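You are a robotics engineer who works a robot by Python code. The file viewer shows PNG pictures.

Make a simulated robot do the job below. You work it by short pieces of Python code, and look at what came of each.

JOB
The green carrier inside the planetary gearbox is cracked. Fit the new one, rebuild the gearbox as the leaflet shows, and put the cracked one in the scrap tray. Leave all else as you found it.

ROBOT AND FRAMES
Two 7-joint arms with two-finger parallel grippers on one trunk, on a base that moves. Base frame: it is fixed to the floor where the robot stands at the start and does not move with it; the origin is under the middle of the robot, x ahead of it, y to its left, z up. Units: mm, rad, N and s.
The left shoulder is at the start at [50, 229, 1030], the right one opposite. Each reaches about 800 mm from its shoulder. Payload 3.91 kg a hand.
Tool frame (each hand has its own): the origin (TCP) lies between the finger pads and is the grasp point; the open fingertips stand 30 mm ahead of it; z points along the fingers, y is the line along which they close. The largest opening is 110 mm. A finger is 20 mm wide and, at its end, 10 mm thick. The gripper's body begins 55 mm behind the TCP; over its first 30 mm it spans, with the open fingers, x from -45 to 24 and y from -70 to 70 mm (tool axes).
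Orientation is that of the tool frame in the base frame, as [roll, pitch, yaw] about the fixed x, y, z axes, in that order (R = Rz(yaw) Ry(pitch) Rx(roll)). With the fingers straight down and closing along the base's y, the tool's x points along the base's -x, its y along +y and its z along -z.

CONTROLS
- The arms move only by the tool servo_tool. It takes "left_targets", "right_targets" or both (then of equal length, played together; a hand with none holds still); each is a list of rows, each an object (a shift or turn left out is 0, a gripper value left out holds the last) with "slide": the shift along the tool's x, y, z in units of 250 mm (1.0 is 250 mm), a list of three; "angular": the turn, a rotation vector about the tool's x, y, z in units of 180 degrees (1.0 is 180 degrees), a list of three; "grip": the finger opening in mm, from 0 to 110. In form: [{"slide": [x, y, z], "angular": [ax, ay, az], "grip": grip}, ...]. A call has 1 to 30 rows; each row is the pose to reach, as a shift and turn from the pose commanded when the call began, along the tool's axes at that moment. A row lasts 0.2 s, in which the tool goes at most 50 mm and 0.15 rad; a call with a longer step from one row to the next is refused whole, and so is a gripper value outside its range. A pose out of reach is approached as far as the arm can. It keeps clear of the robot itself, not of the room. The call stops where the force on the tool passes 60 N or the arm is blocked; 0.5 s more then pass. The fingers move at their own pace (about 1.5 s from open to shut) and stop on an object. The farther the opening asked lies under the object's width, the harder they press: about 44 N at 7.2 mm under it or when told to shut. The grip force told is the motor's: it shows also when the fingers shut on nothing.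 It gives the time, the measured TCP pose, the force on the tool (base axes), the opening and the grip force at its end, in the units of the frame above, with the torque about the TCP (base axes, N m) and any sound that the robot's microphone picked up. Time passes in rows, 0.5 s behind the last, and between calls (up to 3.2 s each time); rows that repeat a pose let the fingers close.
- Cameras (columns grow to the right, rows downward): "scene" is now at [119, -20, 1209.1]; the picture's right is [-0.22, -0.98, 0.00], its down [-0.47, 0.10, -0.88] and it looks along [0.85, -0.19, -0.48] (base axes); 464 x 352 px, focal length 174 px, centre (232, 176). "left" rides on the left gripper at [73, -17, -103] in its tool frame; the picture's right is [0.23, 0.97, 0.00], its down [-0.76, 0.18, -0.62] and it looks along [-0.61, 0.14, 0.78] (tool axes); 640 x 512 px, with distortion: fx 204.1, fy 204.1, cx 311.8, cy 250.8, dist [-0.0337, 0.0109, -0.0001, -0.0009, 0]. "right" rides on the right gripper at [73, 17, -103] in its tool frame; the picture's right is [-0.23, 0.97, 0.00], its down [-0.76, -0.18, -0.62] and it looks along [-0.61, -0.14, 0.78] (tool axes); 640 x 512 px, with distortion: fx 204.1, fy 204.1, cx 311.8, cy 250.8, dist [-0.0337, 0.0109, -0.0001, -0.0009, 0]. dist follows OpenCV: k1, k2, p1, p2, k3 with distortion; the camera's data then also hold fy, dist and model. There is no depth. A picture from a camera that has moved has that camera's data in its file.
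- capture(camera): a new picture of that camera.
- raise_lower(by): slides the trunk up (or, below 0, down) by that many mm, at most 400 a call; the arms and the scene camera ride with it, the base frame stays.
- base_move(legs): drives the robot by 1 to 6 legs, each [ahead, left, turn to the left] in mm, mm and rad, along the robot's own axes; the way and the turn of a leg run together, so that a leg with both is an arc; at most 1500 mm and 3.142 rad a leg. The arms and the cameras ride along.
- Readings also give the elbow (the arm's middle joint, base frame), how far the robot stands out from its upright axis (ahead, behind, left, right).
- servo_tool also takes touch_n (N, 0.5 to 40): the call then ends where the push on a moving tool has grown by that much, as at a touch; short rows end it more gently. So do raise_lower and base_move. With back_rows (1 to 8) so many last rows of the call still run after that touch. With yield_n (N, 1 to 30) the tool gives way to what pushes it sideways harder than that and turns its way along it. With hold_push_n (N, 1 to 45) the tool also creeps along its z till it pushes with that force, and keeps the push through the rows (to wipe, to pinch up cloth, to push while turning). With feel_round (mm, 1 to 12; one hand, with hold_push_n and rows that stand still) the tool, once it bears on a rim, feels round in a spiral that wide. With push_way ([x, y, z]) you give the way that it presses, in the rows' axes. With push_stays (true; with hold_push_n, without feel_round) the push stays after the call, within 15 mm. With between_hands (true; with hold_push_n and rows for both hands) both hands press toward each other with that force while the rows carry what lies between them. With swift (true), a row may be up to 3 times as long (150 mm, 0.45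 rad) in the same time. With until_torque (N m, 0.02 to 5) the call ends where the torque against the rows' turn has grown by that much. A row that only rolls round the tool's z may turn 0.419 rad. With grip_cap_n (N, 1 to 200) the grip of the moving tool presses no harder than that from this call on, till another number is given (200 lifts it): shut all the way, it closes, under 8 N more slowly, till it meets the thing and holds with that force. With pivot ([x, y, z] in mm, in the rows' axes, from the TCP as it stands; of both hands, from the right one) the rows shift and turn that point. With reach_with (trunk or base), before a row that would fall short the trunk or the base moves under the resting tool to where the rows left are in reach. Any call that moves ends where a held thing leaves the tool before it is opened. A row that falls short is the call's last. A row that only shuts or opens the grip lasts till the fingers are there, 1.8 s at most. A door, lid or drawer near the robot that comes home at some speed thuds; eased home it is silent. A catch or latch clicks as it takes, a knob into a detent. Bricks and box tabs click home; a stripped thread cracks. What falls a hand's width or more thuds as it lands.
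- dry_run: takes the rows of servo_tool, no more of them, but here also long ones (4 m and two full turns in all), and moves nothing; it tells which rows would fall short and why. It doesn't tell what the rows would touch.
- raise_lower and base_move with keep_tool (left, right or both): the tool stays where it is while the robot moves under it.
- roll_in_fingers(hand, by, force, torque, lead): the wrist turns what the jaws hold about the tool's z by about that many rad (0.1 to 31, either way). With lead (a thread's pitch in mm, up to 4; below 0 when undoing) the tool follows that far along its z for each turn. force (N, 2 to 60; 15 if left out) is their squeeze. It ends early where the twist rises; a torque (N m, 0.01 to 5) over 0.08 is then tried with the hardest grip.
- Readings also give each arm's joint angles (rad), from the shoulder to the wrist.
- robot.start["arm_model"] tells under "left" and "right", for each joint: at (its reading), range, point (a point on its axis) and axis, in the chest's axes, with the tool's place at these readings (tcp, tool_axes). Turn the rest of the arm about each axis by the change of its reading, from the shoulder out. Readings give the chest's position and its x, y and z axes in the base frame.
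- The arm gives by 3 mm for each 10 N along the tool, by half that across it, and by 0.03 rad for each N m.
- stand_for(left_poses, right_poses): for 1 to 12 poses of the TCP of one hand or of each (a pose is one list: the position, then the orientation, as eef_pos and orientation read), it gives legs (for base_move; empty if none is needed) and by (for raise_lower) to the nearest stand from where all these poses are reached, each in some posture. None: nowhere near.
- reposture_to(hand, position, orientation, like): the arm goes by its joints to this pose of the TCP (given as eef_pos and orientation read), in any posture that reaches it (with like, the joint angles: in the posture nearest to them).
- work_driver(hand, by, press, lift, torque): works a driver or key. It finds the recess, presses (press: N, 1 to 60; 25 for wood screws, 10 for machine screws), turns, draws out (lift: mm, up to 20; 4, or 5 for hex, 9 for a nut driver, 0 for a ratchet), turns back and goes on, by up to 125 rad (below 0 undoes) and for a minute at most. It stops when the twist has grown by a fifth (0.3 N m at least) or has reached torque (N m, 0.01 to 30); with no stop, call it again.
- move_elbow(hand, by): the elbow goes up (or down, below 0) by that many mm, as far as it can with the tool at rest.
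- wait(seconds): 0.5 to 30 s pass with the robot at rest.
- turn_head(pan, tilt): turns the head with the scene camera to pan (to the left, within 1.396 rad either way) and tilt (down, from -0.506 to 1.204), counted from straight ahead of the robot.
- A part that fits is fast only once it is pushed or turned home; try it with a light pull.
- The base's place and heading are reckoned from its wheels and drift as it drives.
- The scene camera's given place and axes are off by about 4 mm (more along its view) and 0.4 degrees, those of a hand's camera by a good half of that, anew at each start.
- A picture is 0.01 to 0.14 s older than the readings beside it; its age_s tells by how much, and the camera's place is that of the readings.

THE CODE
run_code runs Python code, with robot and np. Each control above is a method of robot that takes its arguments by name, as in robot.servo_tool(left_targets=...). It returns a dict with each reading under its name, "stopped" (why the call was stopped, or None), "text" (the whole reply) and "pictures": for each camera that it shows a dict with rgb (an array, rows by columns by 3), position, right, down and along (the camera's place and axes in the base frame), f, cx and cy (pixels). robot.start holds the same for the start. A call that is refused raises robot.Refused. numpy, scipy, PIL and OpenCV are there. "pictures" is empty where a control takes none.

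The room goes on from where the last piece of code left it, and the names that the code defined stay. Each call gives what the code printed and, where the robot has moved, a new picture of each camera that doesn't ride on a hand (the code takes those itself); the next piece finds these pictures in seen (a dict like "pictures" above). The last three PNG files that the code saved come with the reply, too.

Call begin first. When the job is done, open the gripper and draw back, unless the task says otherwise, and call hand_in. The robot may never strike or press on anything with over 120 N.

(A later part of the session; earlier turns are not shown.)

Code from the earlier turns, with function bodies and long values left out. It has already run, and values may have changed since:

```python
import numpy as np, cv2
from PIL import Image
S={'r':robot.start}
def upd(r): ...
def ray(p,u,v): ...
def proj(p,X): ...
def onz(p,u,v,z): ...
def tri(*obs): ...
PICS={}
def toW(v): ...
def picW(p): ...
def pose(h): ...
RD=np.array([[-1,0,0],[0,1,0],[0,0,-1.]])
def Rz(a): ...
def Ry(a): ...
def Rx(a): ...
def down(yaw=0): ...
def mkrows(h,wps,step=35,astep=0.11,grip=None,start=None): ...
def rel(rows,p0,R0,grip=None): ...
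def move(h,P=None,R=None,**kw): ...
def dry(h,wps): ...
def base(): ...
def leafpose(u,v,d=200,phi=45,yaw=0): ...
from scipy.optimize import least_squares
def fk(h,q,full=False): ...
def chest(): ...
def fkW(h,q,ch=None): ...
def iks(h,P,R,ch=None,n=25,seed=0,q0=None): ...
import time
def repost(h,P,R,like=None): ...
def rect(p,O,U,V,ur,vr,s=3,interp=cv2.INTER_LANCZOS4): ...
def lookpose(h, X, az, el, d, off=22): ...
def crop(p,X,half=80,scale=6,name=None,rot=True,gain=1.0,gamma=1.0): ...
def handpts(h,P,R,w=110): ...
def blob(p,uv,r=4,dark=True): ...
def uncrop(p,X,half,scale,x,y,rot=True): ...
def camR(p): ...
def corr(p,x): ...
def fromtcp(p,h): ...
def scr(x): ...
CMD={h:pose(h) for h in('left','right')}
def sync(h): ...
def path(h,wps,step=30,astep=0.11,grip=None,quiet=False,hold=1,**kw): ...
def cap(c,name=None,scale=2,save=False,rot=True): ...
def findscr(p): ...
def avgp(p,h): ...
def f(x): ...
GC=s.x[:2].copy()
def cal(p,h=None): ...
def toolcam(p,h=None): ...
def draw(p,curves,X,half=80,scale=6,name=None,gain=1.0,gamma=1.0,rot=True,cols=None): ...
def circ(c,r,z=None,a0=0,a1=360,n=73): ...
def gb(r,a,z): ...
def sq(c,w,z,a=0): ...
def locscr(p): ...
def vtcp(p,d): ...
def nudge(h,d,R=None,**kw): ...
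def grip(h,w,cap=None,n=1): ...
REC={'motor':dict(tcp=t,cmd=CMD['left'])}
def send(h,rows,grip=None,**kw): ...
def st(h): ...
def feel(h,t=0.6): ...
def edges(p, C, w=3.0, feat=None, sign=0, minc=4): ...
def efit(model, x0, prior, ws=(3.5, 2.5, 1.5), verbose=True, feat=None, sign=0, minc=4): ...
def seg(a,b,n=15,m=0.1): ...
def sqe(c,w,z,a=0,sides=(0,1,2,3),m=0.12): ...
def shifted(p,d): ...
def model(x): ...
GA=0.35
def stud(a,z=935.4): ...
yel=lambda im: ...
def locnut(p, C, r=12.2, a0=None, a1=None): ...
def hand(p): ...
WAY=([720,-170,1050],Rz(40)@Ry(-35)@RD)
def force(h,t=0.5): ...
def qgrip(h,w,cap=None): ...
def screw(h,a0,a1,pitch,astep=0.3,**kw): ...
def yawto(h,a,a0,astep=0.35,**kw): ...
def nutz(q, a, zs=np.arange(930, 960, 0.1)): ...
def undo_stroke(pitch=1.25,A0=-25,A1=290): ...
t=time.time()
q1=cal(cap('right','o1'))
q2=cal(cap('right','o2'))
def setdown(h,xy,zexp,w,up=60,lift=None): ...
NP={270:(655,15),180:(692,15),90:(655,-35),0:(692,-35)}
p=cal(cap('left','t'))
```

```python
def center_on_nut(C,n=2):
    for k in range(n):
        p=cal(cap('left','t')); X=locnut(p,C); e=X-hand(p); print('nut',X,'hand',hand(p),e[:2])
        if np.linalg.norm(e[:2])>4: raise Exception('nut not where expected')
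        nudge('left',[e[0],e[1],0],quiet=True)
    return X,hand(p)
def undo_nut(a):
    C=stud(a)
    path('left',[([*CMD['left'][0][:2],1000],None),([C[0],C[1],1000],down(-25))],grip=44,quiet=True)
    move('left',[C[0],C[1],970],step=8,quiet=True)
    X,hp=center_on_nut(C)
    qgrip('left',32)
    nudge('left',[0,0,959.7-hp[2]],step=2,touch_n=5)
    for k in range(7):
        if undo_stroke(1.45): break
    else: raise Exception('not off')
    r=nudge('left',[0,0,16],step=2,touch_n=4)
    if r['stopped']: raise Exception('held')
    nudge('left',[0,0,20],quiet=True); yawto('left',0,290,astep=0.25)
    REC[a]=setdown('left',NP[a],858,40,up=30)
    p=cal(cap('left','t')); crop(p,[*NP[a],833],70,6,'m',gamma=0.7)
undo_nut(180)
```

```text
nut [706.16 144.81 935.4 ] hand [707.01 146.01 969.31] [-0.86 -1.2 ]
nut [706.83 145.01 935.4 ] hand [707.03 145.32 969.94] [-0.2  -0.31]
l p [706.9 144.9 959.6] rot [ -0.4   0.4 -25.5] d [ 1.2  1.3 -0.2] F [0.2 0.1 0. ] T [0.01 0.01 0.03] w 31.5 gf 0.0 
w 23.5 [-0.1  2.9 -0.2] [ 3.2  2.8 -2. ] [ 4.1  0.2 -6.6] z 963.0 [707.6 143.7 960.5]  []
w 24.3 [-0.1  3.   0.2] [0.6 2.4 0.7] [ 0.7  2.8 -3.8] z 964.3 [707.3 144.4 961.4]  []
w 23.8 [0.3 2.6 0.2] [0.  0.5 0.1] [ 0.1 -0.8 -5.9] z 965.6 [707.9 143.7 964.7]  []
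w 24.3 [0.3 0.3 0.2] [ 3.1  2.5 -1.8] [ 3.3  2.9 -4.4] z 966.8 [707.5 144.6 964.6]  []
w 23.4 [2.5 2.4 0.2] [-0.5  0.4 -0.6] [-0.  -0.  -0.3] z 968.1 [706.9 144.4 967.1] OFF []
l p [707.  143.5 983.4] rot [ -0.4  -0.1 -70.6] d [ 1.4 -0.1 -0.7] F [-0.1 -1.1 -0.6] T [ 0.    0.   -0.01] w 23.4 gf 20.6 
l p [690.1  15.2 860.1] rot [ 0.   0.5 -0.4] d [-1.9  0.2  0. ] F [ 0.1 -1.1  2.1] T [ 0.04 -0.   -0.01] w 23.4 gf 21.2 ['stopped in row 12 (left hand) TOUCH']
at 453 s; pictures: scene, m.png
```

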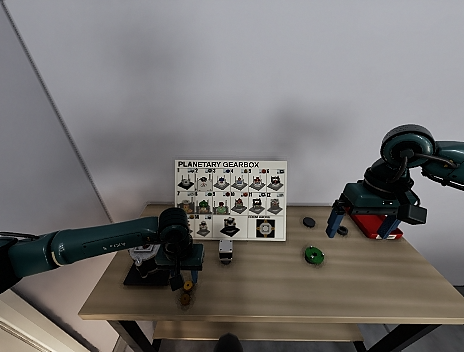

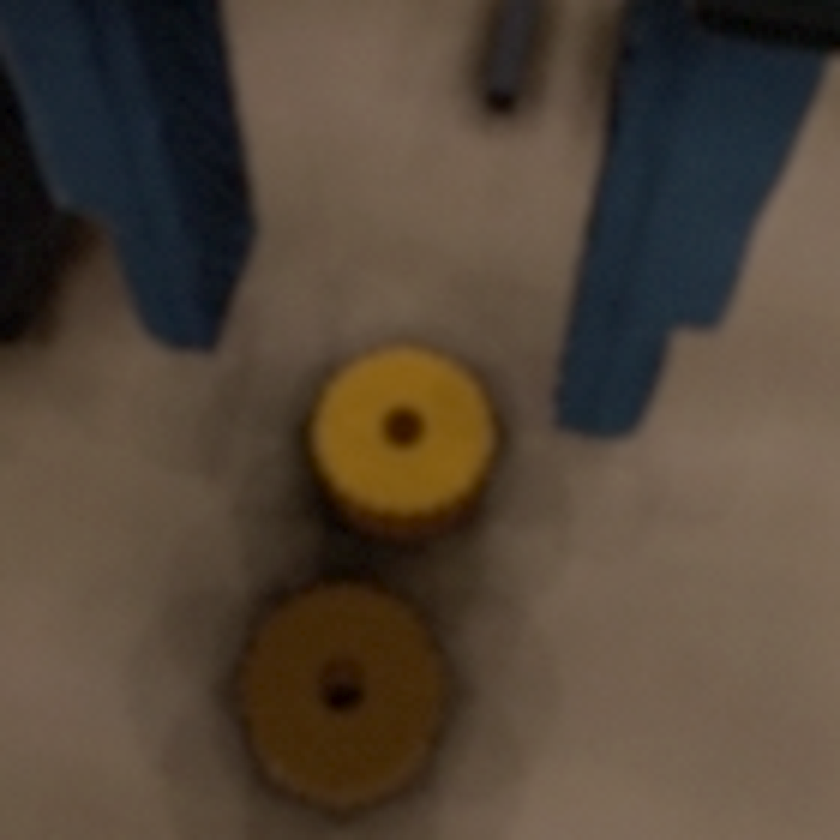

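```python
undo_nut(90); print(toW(S['r']['left_elbow']))
```

```text
nut [757.01 197.26 935.4 ] hand [759.05 197.69 968.92] [-2.05 -0.43]
nut [757.7  197.32 935.4 ] hand [757.89 197.2  968.79] [-0.19  0.11]
l p [758.  196.6 960.6] rot [ -0.4   0.5 -25.7] d [ 1.8 -0.5 -0.3] F [-0.1  0.  -1.1] T [0.   0.   0.03] w 32.1 gf 0.1 
w 23.5 [-0.1  2.5 -0.2] [2.4 2.1 0.2] [ 3.2  2.1 -4. ] z 964.2 [758.3 198.4 961.2]  []
w 23.9 [0.1 2.6 0.2] [ 2.9  1.5 -0.2] [ 3.5  1.1 -2.7] z 965.4 [758.4 198.3 962.3]  []
w 23.8 [ 2.5  3.  -0.6] [2.9 1.8 0.2] [ 3.8  1.6 -3.8] z 966.7 [758.4 197.4 965. ]  []
w 24.4 [2.5 1.  0. ] [ 3.1 -0.7 -2.1] [ 3.8  1.2 -5.9] z 968.0 [759.4 197.1 964.1]  []
w 23.6 [0.4 2.7 0.4] [ 3.5 -0.2 -0.1] [ 4.1 -0.1 -0.7] z 969.3 [757.9 196.8 967.9] OFF []
l p [757.2 197.1 984.8] rot [ -0.5   0.1 -70.7] d [ 1.  -0.  -0.5] F [ 0.3  0.3 -0.3] T [ 0.01 -0.01  0.02] w 23.6 gf 16.4 
l p [653.6 -35.  861.8] rot [-0.   0.3 -0.3] d [-1.4  0.   0. ] F [-0.  -0.4 -0.2] T [ 0.02 -0.01  0.  ] w 23.6 gf 16.7 ['stopped in row 9 (left hand) TOUCH']
[ 607.45  262.9  1091.4 ]
at 557 s; pictures: scene, m.png
```

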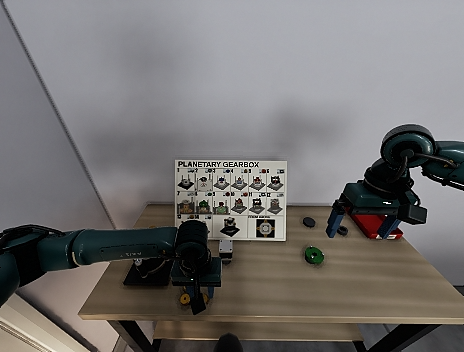

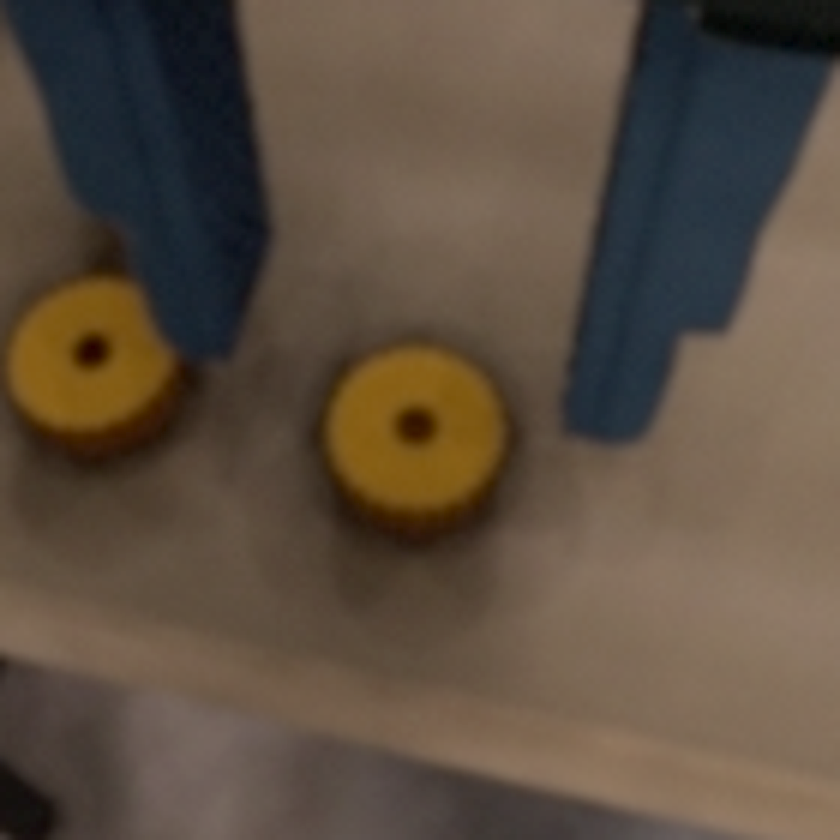

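```python
assert REC.get(90) is not None and S['r']['left_gripper_width']>35
undo_nut(0)
```

```text
nut [810.39 145.27 935.4 ] hand [810.82 145.07 969.08] [-0.43  0.2 ]
nut [810.19 145.25 935.4 ] hand [810.72 144.53 969.3 ] [-0.52  0.72]
l p [809.9 145.  959.1] rot [ -0.1   0.5 -25.5] d [ 0.1 -1.7 -1.3] F [-0.2 -0.4 -0.7] T [ 0.   -0.02 -0.01] w 31.7 gf 0.1 
w 23.5 [-0.1 -0.  -0.3] [ 3.8 -0.8 -1.8] [ 0.2 -0.6 -7. ] z 963.7 [810.7 145.8 959.9]  []
w 24.1 [-0.   0.2 -0.1] [-0.4 -0.6 -3.7] [-0.9 -1.5 -9.5] z 964.9 [811.7 146.6 961.5]  []
w 23.5 [ 0.3 -0.3 -0.2] [ 3.3 -0.6  0.3] [ 4.1 -0.8 -3.3] z 966.2 [811.4 145.5 963.4]  []
w 24.2 [-0.2  0.4  0.1] [ 3.1 -0.5  0.1] [ 0.1 -0.6 -4.7] z 967.5 [810.9 145.6 963.6]  []
w 23.7 [-0.1  0.2  0.4] [ 0.1  0.5 -0.5] [ 1.9  0.2 -0.8] z 968.7 [810.6 145.6 966.7] OFF []
l p [810.6 146.2 985.4] rot [ -0.3  -0.1 -70.6] d [ 0.9 -0.4  0.7] F [ 1.3 -0.8 -1.5] T [ 0.    0.   -0.03] w 23.5 gf 21.7 
l p [690.4 -35.5 859.7] rot [ 0.2  0.5 -0.4] d [-1.6 -0.5  0. ] F [ 0.1  0.4 -0.3] T [-0.01  0.02  0.01] w 23.5 gf 20.9 ['stopped in row 11 (left hand) TOUCH']
at 663 s; pictures: scene, m.png
```

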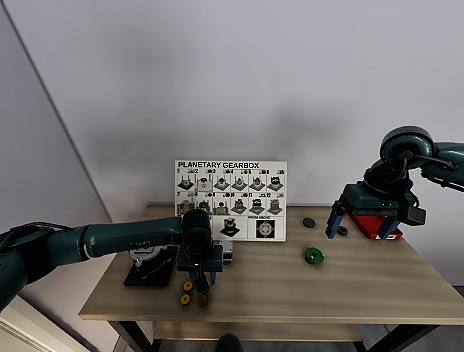

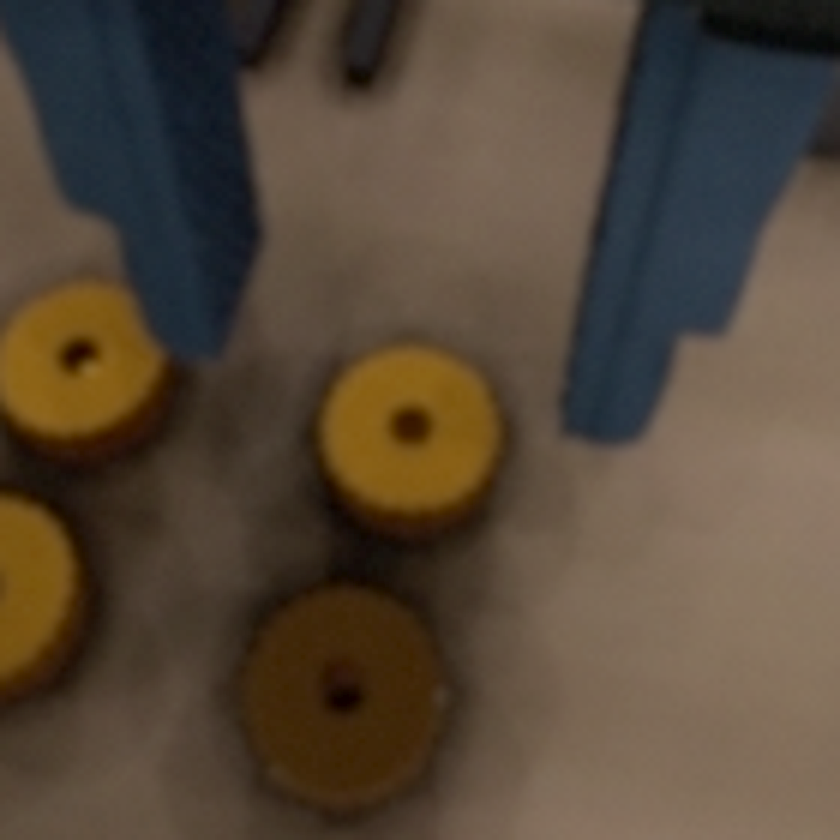

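```python
path('left',[([*CMD['left'][0][:2],1000],None),([GC[0],GC[1],1000],down(GA))],grip=62,quiet=True)
move('left',[GC[0],GC[1],968],step=8)
def locrim(p,c,ztop,a=GA,sides=(0,1,2,3),prior=(3,3,0.01,2),ws=(3,2,1.5)):
    def model(x):
        return [(p,k) for k in sqe(x[:2],50.5,x[2],x[3],sides)+sqe(x[:2],42.6,x[2],x[3],sides)]
    x=efit(model,[c[0],c[1],ztop,a],prior,ws=ws); return x,[k for _,k in model(x)]
p=cal(cap('left','cov0')); x,cs=locrim(p,GC,927.9); print(hand(p))
draw(p,cs+[stud(a,936)[None] for a in(0,90,180,270)],gb(0,0,925),100,6,'m',gamma=0.7);
```

```text
l p [757.9 146.3 967.5] rot [ 0.1  0.3 -0.5] d [-0.8  0.9 -0.5] F [-0.5  2.  -0.6] T [0.   0.01 0.  ] w 62.4 gf 0.0 
fit [758.98 145.65 927.9    0.34] n 120 / 120 med 0.28
[758.92 146.49 967.05]
at 667 s; pictures: scene, m.png
```

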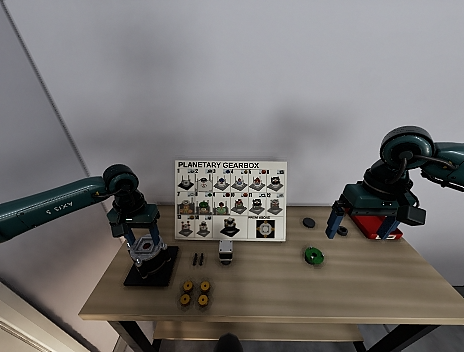

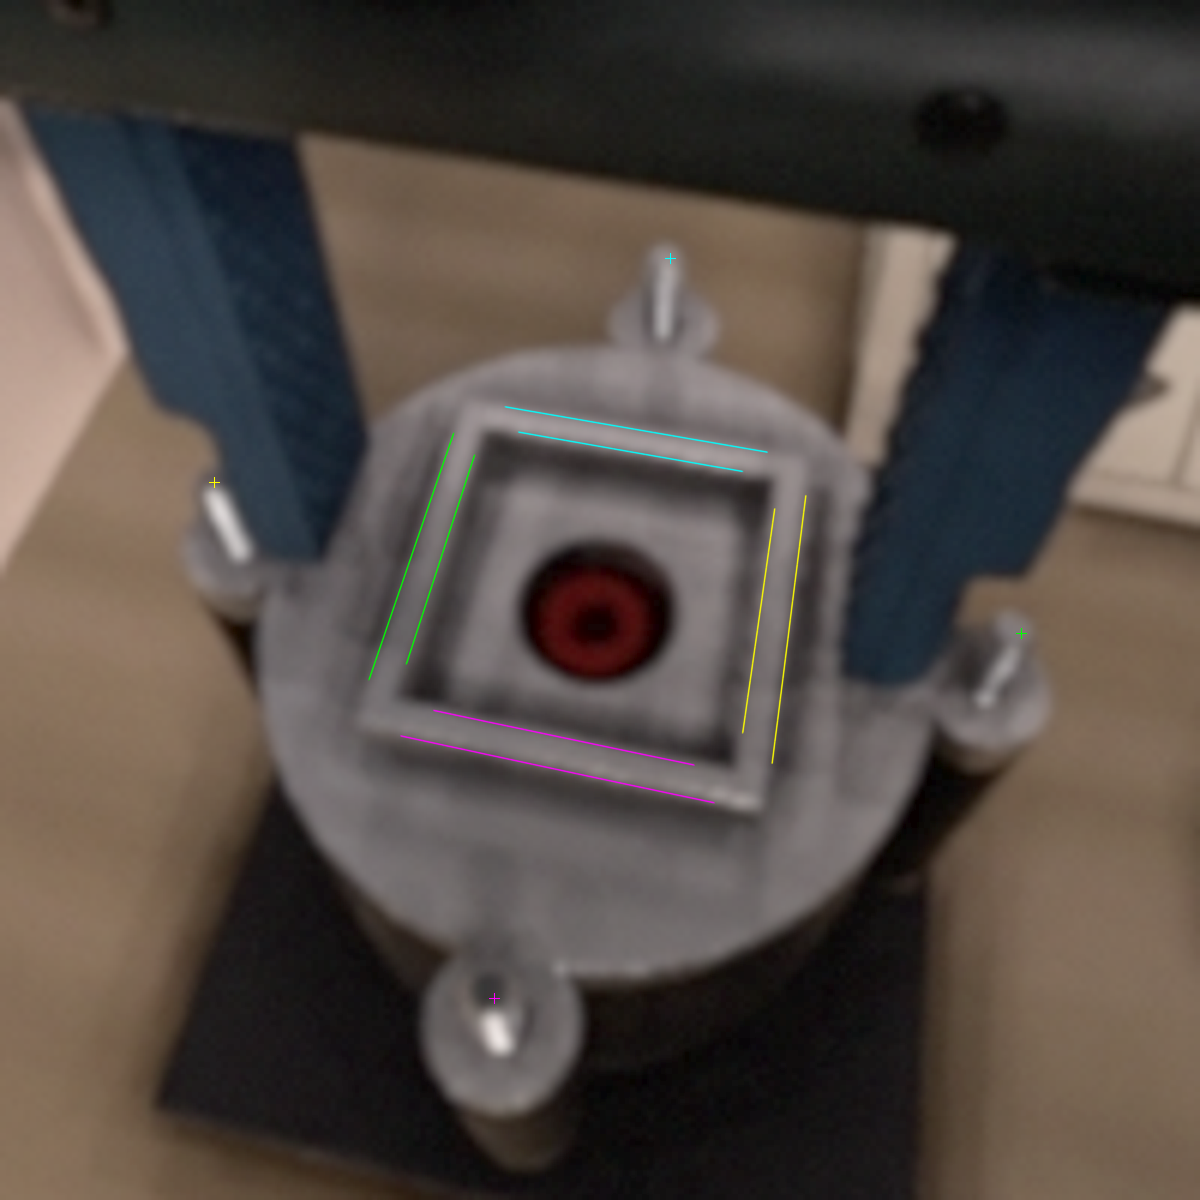

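```python
def trim(h,R=None):
    R=CMD[h][1] if R is None else R
    CMD[h]=(CMD[h][0],pose(h)[1]); move(h,None,R,quiet=True)
trim('left',down(GA))
nudge('left',[x[0]-hand(p)[0],x[1]-hand(p)[1],0])
nudge('left',[0,0,-20],step=1.5,touch_n=3)
nudge('left',[0,0,1.2])
grip('left',0,cap=35); print(force('left'))
p=cal(cap('left','cov_grasp')); x,cs=locrim(p,GC,927.9,sides=(0,2)); print(hand(p))
REC['cover']=dict(cmd=CMD['left'])
nudge('left',[0,0,4],step=1,touch_n=15)
nudge('left',[0,0,4],step=1,touch_n=15)
```

```text
l p [760.2 144.4 968.8] rot [ 0.1 -0.1  0.6] d [ 1.4 -0.1  0.8] F [-0.2 -0.3  0.7] T [ 0.02 -0.04  0.03] w 62.4 gf 0.1 
l p [758.9 144.3 951.7] rot [ 0.1 -0.1  0.6] d [ 0.2 -0.3  0. ] F [-0.7  0.7  0.7] T [-0.   -0.01 -0.01] w 62.4 gf 0.1 ['stopped in row 14 (left hand) TOUCH']
l p [759.1 144.6 953.2] rot [ 0.1 -0.1  0.6] d [0.4 0.1 0.3] F [-0.2  0.3  0.3] T [-0.01  0.   -0.04] w 62.4 gf 0.0 
l p [760.1 143.6 952.7] rot [ 0.3 -0.1  0.6] d [ 1.3 -0.9 -0.2] F [ 0.1  2.7 -0.6] T [-0.02 -0.04 -0.01] w 49.2 gf 35.0 
[-0.06  2.74  0.2 ]
fit [759.3  145.41 927.9    0.4 ] n 60 / 60 med 0.18
[759.91 144.34 953.06]
l p [758.2 142.7 957. ] rot [ 0.3 -0.1  0.6] d [-0.6 -1.9  0.1] F [ 0.8  0.8 -2.3] T [0.04 0.03 0.01] w 49.2 gf 34.6 
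l p [759.6 143.7 960.3] rot [ 0.  -0.1  0.6] d [ 0.8 -0.9 -0.6] F [ 0.2  2.  -2.9] T [ 0.11  0.04 -0.02] w 49.2 gf 34.3
at 676 s; pictures: scene
```

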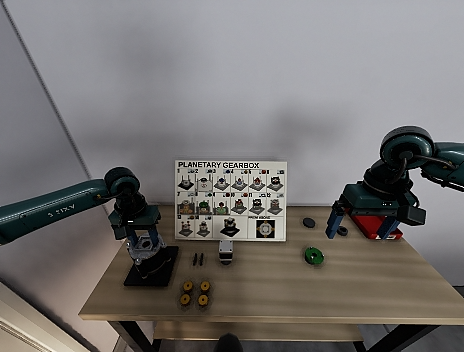

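```python
nudge('left',[0,0.6,0],quiet=True)
r=nudge('left',[0,0,22],step=1.5,touch_n=8); assert not r['stopped']
p=cal(cap('left','cov_up')); crop(p,gb(0,0,945),110,5,'m',gamma=0.7)
nudge('left',[0,0,30],step=10)
CP=(785,-200)
REC['cover']['park']=setdown('left',CP,953-913+820,62,up=40)
p=cal(cap('left','t')); crop(p,[*CP,830],90,5,'m2',gamma=0.7);
```

```text
l p [759.7 144.7 983.4] rot [-0.1 -0.1  0.6] d [ 0.9 -0.5  0.5] F [ 0.2  0.  -1.3] T [ 0.02 -0.01 -0.01] w 49.2 gf 34.3 
l p [ 758.2  146.  1012.2] rot [-0.2  0.   0.6] d [-0.6  0.9 -0.7] F [ 0.7  0.1 -1.4] T [-0.01 -0.02 -0.02] w 49.2 gf 34.8 
l p [ 788.  -199.7  859.1] rot [ 0.  -0.1  0.6] d [3.  0.3 0. ] F [-0.8 -0.1 -0.2] T [ 0.07 -0.02  0.01] w 49.2 gf 34.2 ['stopped in row 15 (left hand) TOUCH']
at 691 s; pictures: scene, m.png, m2.png
```

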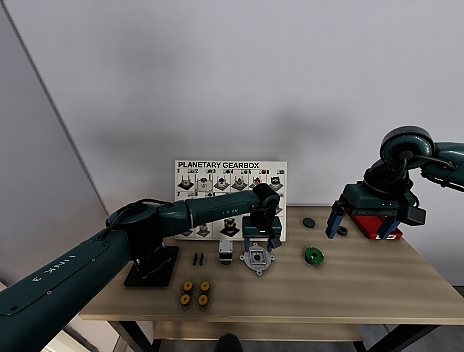

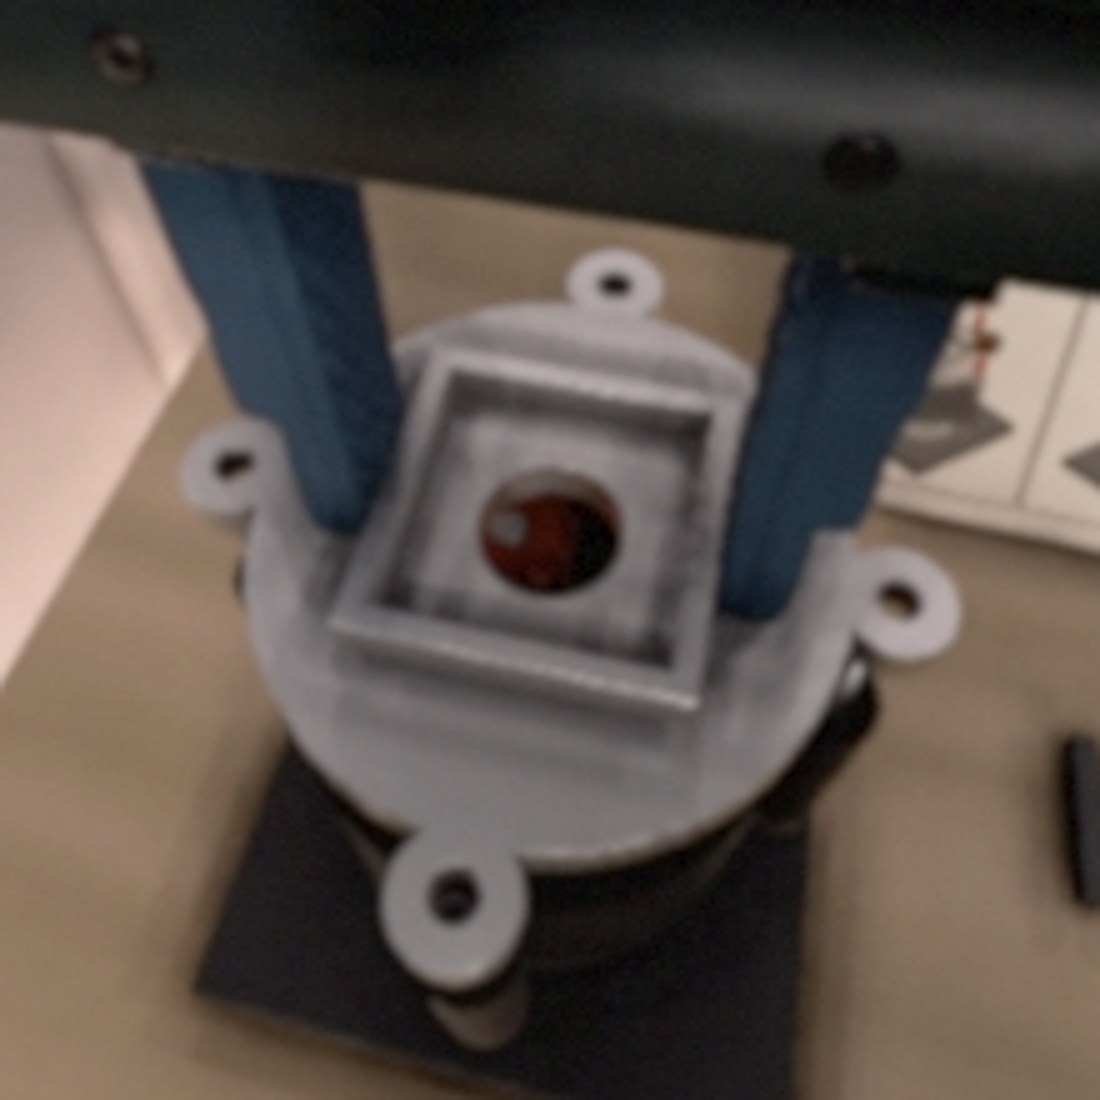

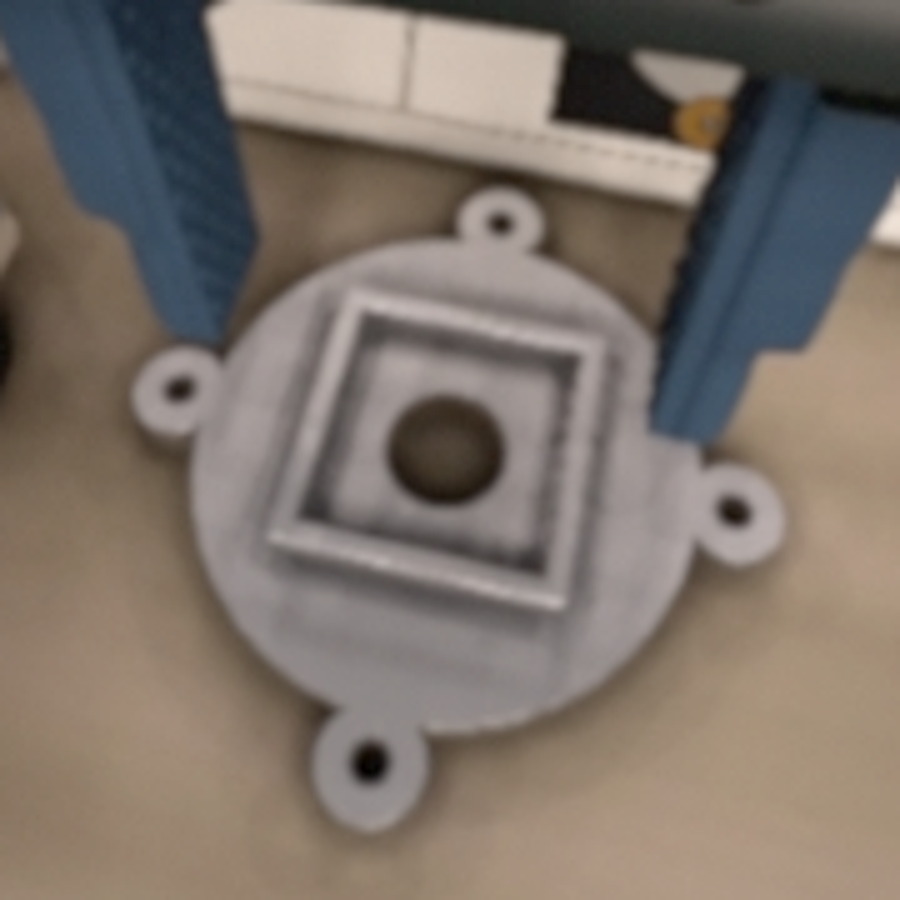

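```python
path('left',[([*CMD['left'][0][:2],1000],None),([GC[0],GC[1],1000],RD)],grip=100,quiet=True)
GT=gb(0,0,905)
def lviews(tag,X=GT,zmin=945,vs=((0,8,175),(90,8,175),(0,28,180))):
    ims=[]
    for i,(az,el,d) in enumerate(vs):
        P,R=lookpose('left',X,az,el,d); hp=handpts('left',P,R,100); P[2]+=max(0,zmin-hp[:,2].min())
        move('left',P,R,quiet=True); p=cal(cap('left',tag+'l%d'%i)); ims.append(np.array(crop(p,X,75,4,gamma=0.6)))
    return ims
ims=lviews('open'); Image.fromarray(np.hstack(ims)).save('m.png')
LPARK=([640,250,1150],RD)
path('left',[([750,150,1080],RD),LPARK],quiet=True)
def rviews(tag,X=GT,zmin=948,vs=((50,35,180),(45,22,185),(20,40,180))):
    ims=[]
    for i,(az,el,d) in enumerate(vs):
        P,R=lookpose('right',X,az,el,d,off=12); hp=handpts('right',P,R,110); P[2]+=max(0,zmin-hp[:,2].min())
        move('right',P,R); p=cal(cap('right',tag+'r%d'%i)); ims.append(np.array(crop(p,X,75,7,gamma=0.6)))
    return ims
path('right',[([720,-170,1050],Rz(30)@Ry(-15)@RD),([740,60,1020],Rz(45)@Ry(-20)@RD)],quiet=True)
ims=rviews('open'); Image.fromarray(ims[1]).save('m2.png'); Image.fromarray(ims[0]).save('m3.png')
```

```text
r p [773.7 139.4 987. ] rot [ -0.2 -23.4  49.8] d [-0.7  1.7  0.8] F [1.  0.2 0.8] T [0.01 0.02 0.  ] w 110.0 gf 0.0 
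!! off the commanded pose [-8.97 -7.77 -0.17]
r p [776.3 140.1 987.6] rot [  0.1 -21.8  49.2] d [0. 0. 0.] F [0.9 0.1 0.1] T [-0.02 -0.   -0.01] w 110.0 gf 0.0 ['right hand out of reach, approached as far as the arm can: row 1 (row 1: joint 2 at its end (1 is at the shoulder); short by 3.0 mm and 0.052 rad)']
r p [759.8 126.8 986.4] rot [  0.2 -28.   20. ] d [-2.  -1.6  0.2] F [ 1.3 -0.3  0. ] T [ 0.02 -0.01  0.01] w 110.0 gf 0.1
at 713 s; pictures: scene, m.png, m2.png, m3.png
```

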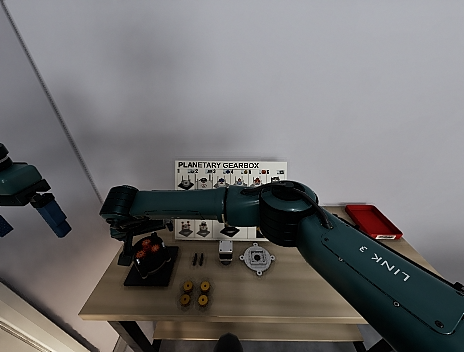

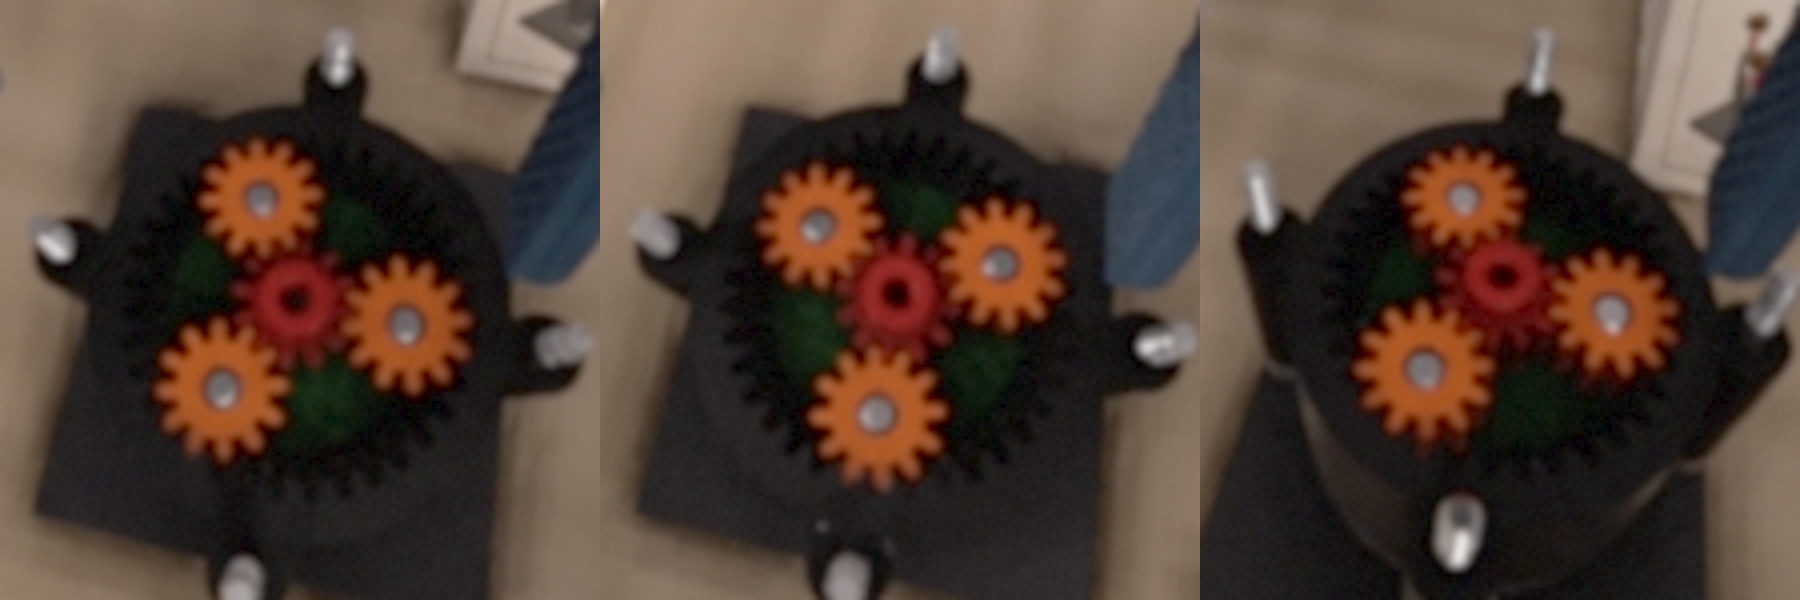

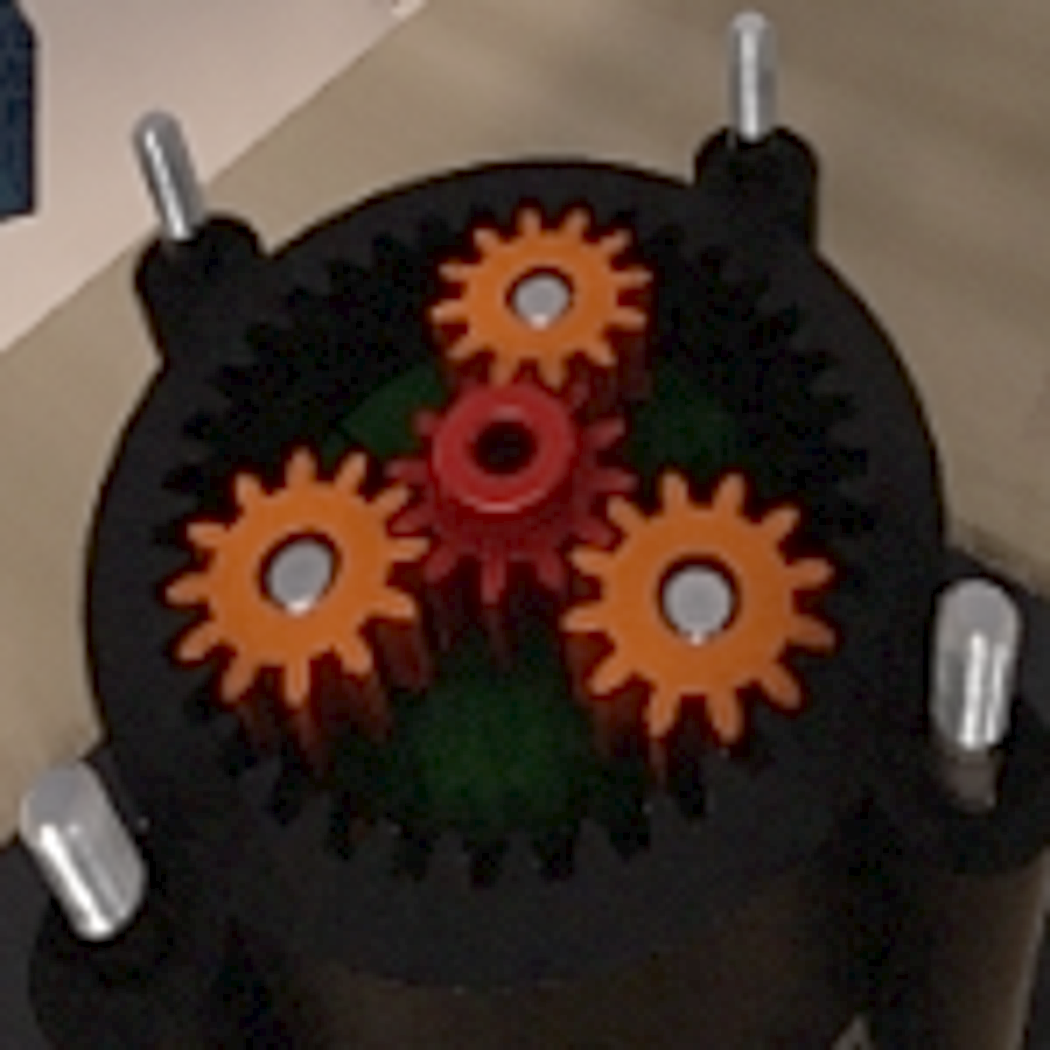

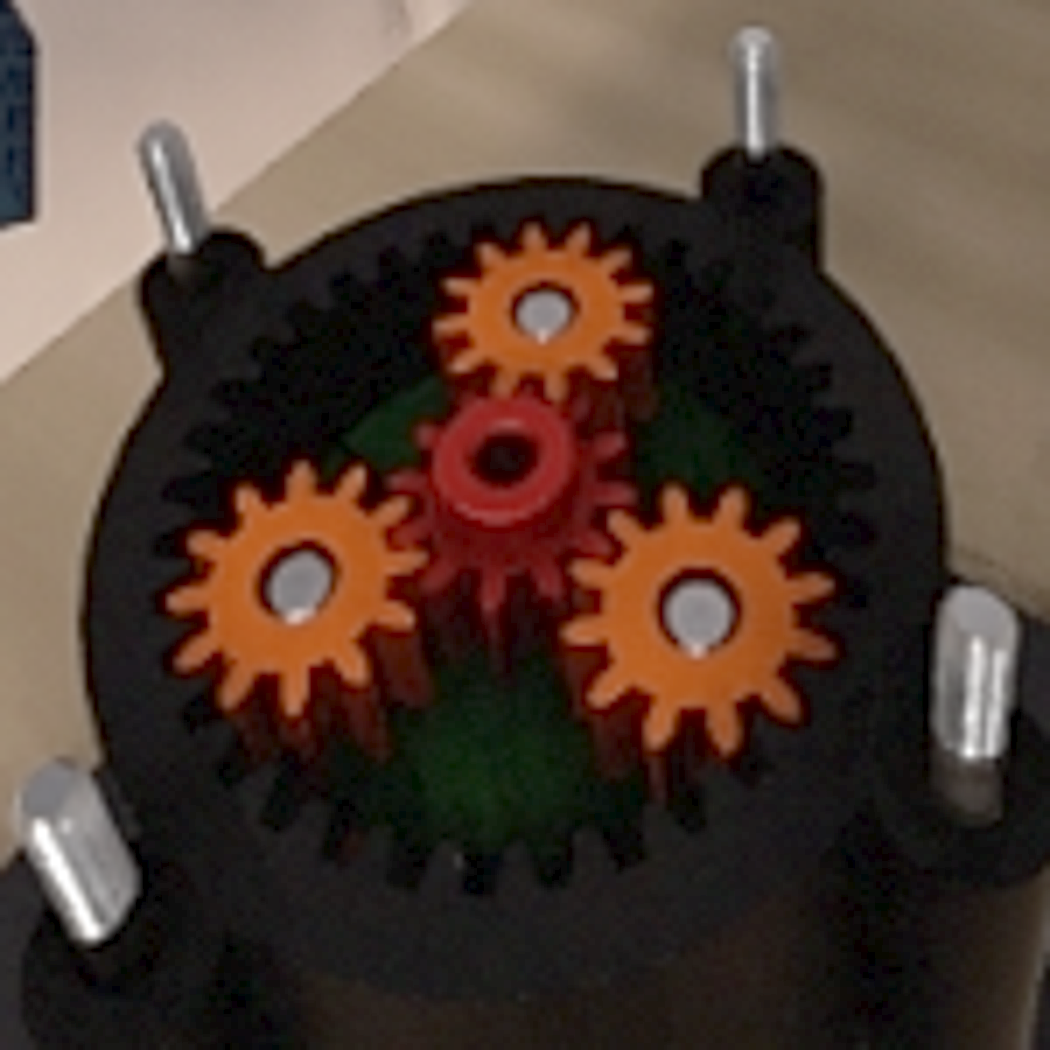

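```python
def gearline(c,z,ph,rt=13.9,rr=9.6,wt=0.45,wp=1.3,wr=1.35,N=12):
    pts=[]
    for k in range(N):
        a=np.radians(ph+360/N*k); e=np.array([np.cos(a),np.sin(a)]); t=np.array([-e[1],e[0]])
        for r,w in[(rr,-wr),(10.8,-wr),(12,-wp),(13,-(wp+wt)/2-0.08),(rt,-wt),(rt,wt),(13,(wp+wt)/2+0.08),(12,wp),(10.8,wr),(rr,wr)]:
            pts.append(np.r_[np.array(c[:2])+e*np.sqrt(r*r-w*w)+t*w,z])
    return np.array(pts+[pts[0]])
def sample(p,X,img=None):
    m=proj(p,X.reshape(-1,3)).astype(np.float32); img=p['rgb'].astype(np.float32) if img is None else img
    return cv2.remap(img,m[:,0].reshape(X.shape[:-1]+(1,)*(3-X.ndim)).copy(),m[:,1].reshape(X.shape[:-1]+(1,)*(3-X.ndim)).copy(),cv2.INTER_CUBIC)
def topview(p,c,z,half=45,s=10,gamma=0.6):
    im=rect(p,np.array([c[0],c[1],z]),np.array([0,-1.,0]),np.array([1.,0,0]),(-half,half),(-half,half),s,cv2.INTER_CUBIC)
    return ((im/255.)**gamma*255).astype(np.uint8)
def overtop(im,c,curves,half=45,s=10):
    im=im.copy(); cols=[(0,255,255),(255,255,0),(255,0,255),(0,255,0)]
    for k,C in enumerate(curves):
        q=np.stack([(-(C[:,1]-c[1])+half)*s,(half-(C[:,0]-c[0]))*s],1)
        cv2.polylines(im,[np.round(q*16).astype(np.int32)],False,cols[k%4],1,cv2.LINE_AA,4)
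    return im
# pin tops by multi-view
PV=[cal(PICS[n]) for n in('openr0','openr2','openl0','openl1','openl2')]
def model(x):
    out=[]
    for i,p in enumerate(PV):
        q=shifted(p,x[4+3*i:7+3*i])
        out+=[(q,circ(gb(x[2],x[0]+120*k,x[1]),x[3],n=24)) for k in range(3)]
        az=np.degrees(np.arctan2(*(GC-q['position'][:2])[::-1]))
    return out
ims=[topview(p,GC,906,45,6) for p in PV]
ims=[overtop(im,GC,[circ(gb(24,30+120*k,906),4) for k in range(3)],45,6) for im in ims]
Image.fromarray(np.vstack([np.hstack(ims[:3]),np.hstack(ims[3:]+[ims[0]*0])])).save('m.png')
```

```text
at 713 s; pictures: m.png
```

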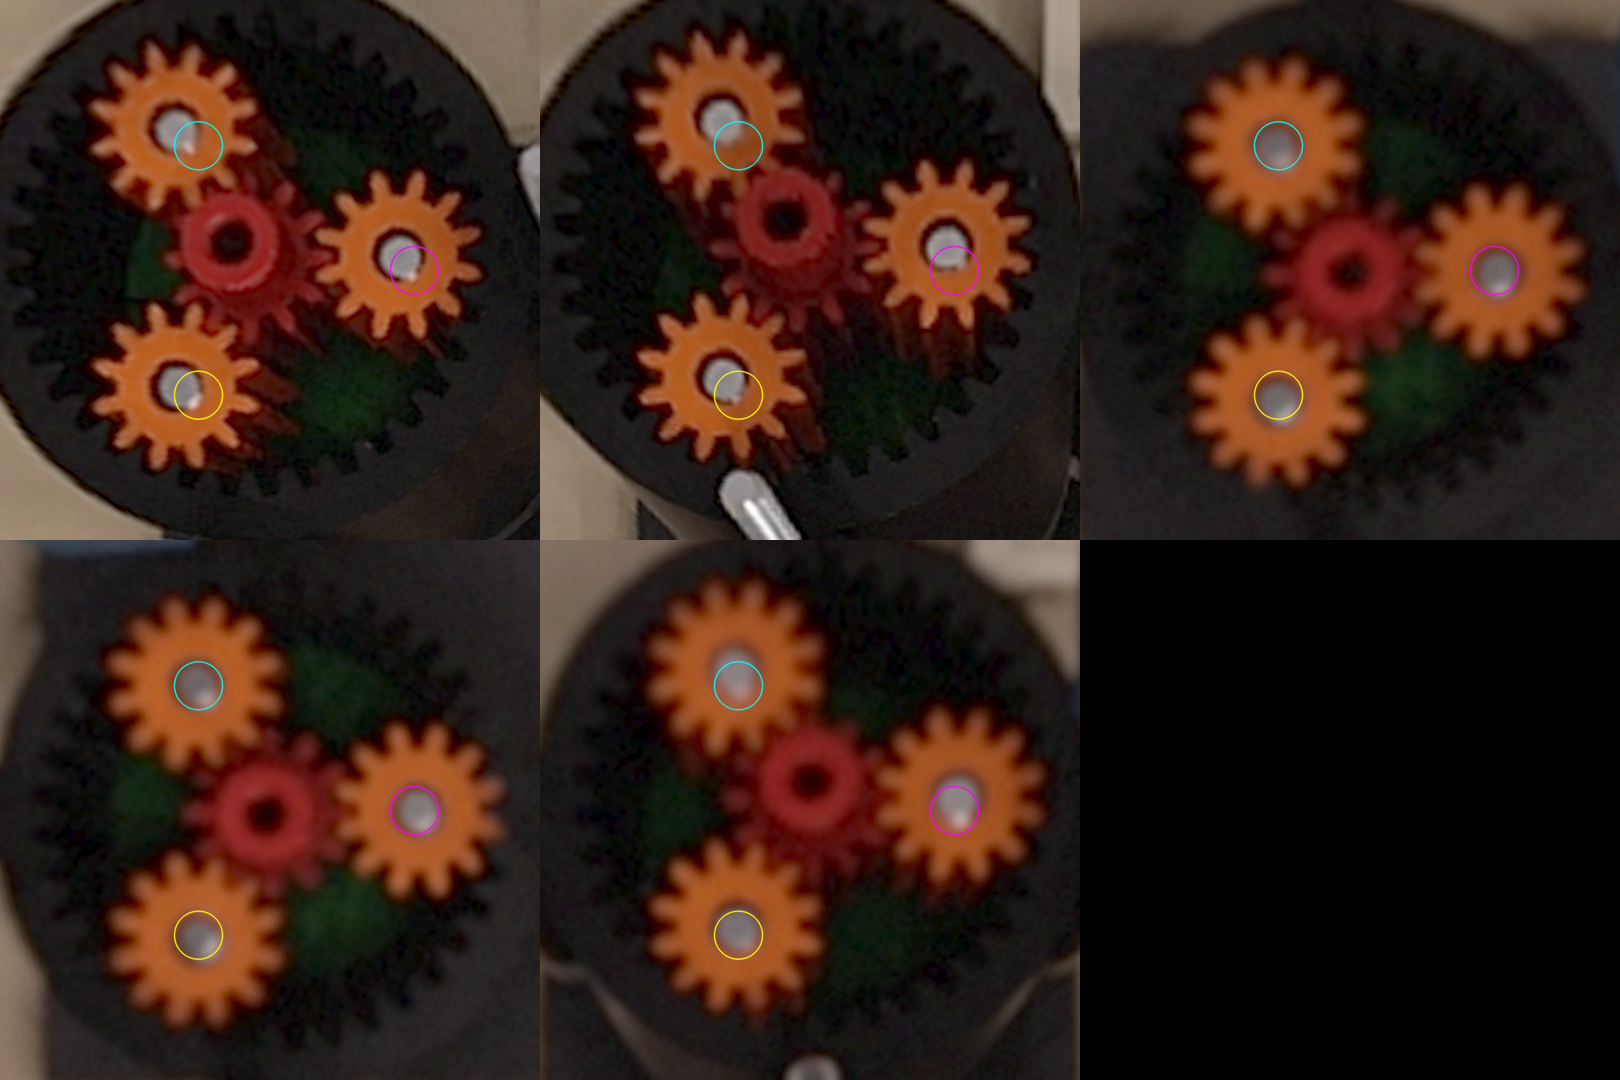

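```python
from scipy.ndimage import gaussian_filter, map_coordinates
def make_tpl(bore=4.2,sig=0.6,hub=None):
    s=10; n=20*s; m=np.zeros((2*n+1,2*n+1),np.uint8)
    g=gearline([0,0],0,0)[:,:2]; cv2.fillPoly(m,[np.round((g*s+n)*16).astype(np.int32)],255,cv2.LINE_AA,4)
    cv2.circle(m,(n,n),int(bore*s),0,-1,cv2.LINE_AA)
    return gaussian_filter(m/255.,sig*s)
TPL={'left':make_tpl(sig=1.0),'right':make_tpl(sig=0.5)}
orange=lambda im: im[...,0]*0.5+im[...,1]*0.8-im[...,2]*1.0
def locgear(p,c,z,ph=None,feat=orange,rmin=0,rmax=15.5,wfun=None,search=3,tpl=None,freez=False):
    T=TPL[p['h']] if tpl is None else tpl; img=feat(p['rgb'].astype(np.float32))
    g=np.mgrid[-16:16.01:0.5,-16:16.01:0.5].reshape(2,-1).T; rr=np.linalg.norm(g,axis=1); g=g[(rr<=rmax)&(rr>=rmin)]
    tv=map_coordinates(T,[g[:,1]*10+200,g[:,0]*10+200],order=1)
    def res(x,ret=False):
        a=np.radians(x[2]); ca,sa=np.cos(a),np.sin(a); d=np.stack([g[:,0]*ca-g[:,1]*sa,g[:,0]*sa+g[:,1]*ca],1)
        X=np.c_[d+x[:2],np.full(len(g),x[3] if freez else z)]; m=proj(p,X); v=map_coordinates(img,[m[:,1],m[:,0]],order=1)
        w=np.ones(len(g)) if wfun is None else wfun(X)
        A=np.c_[tv,np.ones(len(g)),tv*d[:,0],tv*d[:,1]]*w[:,None]; co=np.linalg.lstsq(A,v*w,rcond=None)[0]
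        return (A@co-v*w)/max(co[0],1e-3)/np.sqrt((w*w).sum())
    best=None
    for dx in np.arange(-search,search+.1,1.5):
        for dy in np.arange(-search,search+.1,1.5):
            for a in (np.arange(0,30,7.5) if ph is None else [ph-5,ph,ph+5]):
                x=np.array([c[0]+dx,c[1]+dy,a,z]); e=(res(x)**2).sum()
                if best is None or e<best[0]: best=(e,x)
    x0=best[1] if freez else best[1][:3]
    s=least_squares(lambda d:res(x0+d),np.zeros(len(x0)),diff_step=None,x_scale=[1,1,4,1][:len(x0)],jac='3-point')
    x=x0+s.x; return np.r_[x[:2],x[2]%30,np.sqrt(2*s.cost),x[3:]]
for z in(910,912):
  print(z)
  for p in PV:
    o=np.array([locgear(p,gb(24,30+120*k,z),z) for k in range(3)])
    c=o[:,:2].mean(0); d=o[:,:2]-c
    print(c-GC,np.linalg.norm(d,axis=1),np.degrees(np.arctan2(d[:,1],d[:,0]))%120,o[:,2],o[:,3])
```

```text
910
[0.52 1.36] [24.16 24.2  24.15] [30.46 30.54 30.59] [15.69 15.53 15.63] [0.17 0.12 0.13]
[0.83 1.16] [24.24 24.29 24.27] [30.53 30.5  30.61] [15.71 15.6  15.68] [0.19 0.13 0.14]
[-0.9   0.01] [24.06 24.05 24.05] [30.48 30.49 30.45] [15.53 15.51 15.55] [0.07 0.08 0.08]
[-0.12 -0.52] [24.07 24.06 24.07] [30.4  30.38 30.37] [15.29 15.46 15.44] [0.07 0.08 0.09]
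[0.07 0.  ] [24.13 24.1  24.08] [30.29 30.39 30.28] [15.4  15.47 15.6 ] [0.11 0.07 0.1 ]
912
[-0.41  0.29] [23.82 23.87 23.82] [30.47 30.54 30.6 ] [15.69 15.53 15.6 ] [0.18 0.14 0.15]
[-0.79  0.54] [23.87 23.93 23.9 ] [30.5  30.5  30.63] [15.69 15.57 15.67] [0.2  0.14 0.15]
[-1.16 -0.02] [23.81 23.79 23.79] [30.48 30.5  30.46] [15.53 15.52 15.56] [0.08 0.08 0.08]
[-0.11 -0.79] [23.81 23.81 23.82] [30.4  30.38 30.37] [15.3  15.48 15.45] [0.07 0.08 0.09]
[-1. -0.] [23.84 23.81 23.79] [30.29 30.4  30.29] [15.38 15.48 15.6 ] [0.11 0.07 0.1 ]
at 713 s; pictures: none, as the robot has not moved
```

```python
GA=0.45; ZP=911.0
RPARK=([640,-560,1100],RD)
path('right',[([740,60,1030],Rz(25)@Ry(-20)@RD),([720,-170,1060],Rz(20)@Ry(-10)@RD),RPARK])
path('left',[([750,150,1050],down(45)),([GC[0],GC[1],975],down(45+GA))],grip=110,quiet=True); trim('left')
def locplanets(p,ks=(0,1,2),ph=15.5):
    o=np.array([locgear(p,gb(24,30.45+120*k,ZP),ZP,ph) for k in ks]); return o
p=cal(cap('left','ring0')); o=locplanets(p); print(o,o[:,:2].mean(0),hand(p))
e=o[:,:2].mean(0)-hand(p)[:2]; nudge('left',[e[0],e[1],0])
draw(p,[circ(gb(0,0,913),46),circ(gb(0,0,888),46)]+[circ(stud(a,913),8) for a in(0,90,180,270)],gb(0,0,913),100,6,'m',gamma=0.5);
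```

```text
r p [ 638.7 -560.9 1098.2] rot [ 0.  -0.2  0.2] d [-1.3 -0.9 -1.8] F [ 0.3  0.3 -0.3] T [ 0.01 -0.03  0.01] w 110.0 gf 0.1 
[[778.86 157.24  15.3    0.11]
 [737.36 156.96  15.4    0.08]
 [758.31 121.26  15.57   0.08]] [758.17 145.15] [759.28 145.26 973.2 ]
l p [756.4 145.6 972.5] rot [ 0.   0.  45.4] d [-1.2  0.3 -2.5] F [0.4 0.4 0.4] T [ 0.01  0.03 -0.02] w 109.8 gf 0.1
at 725 s; pictures: scene, m.png
```

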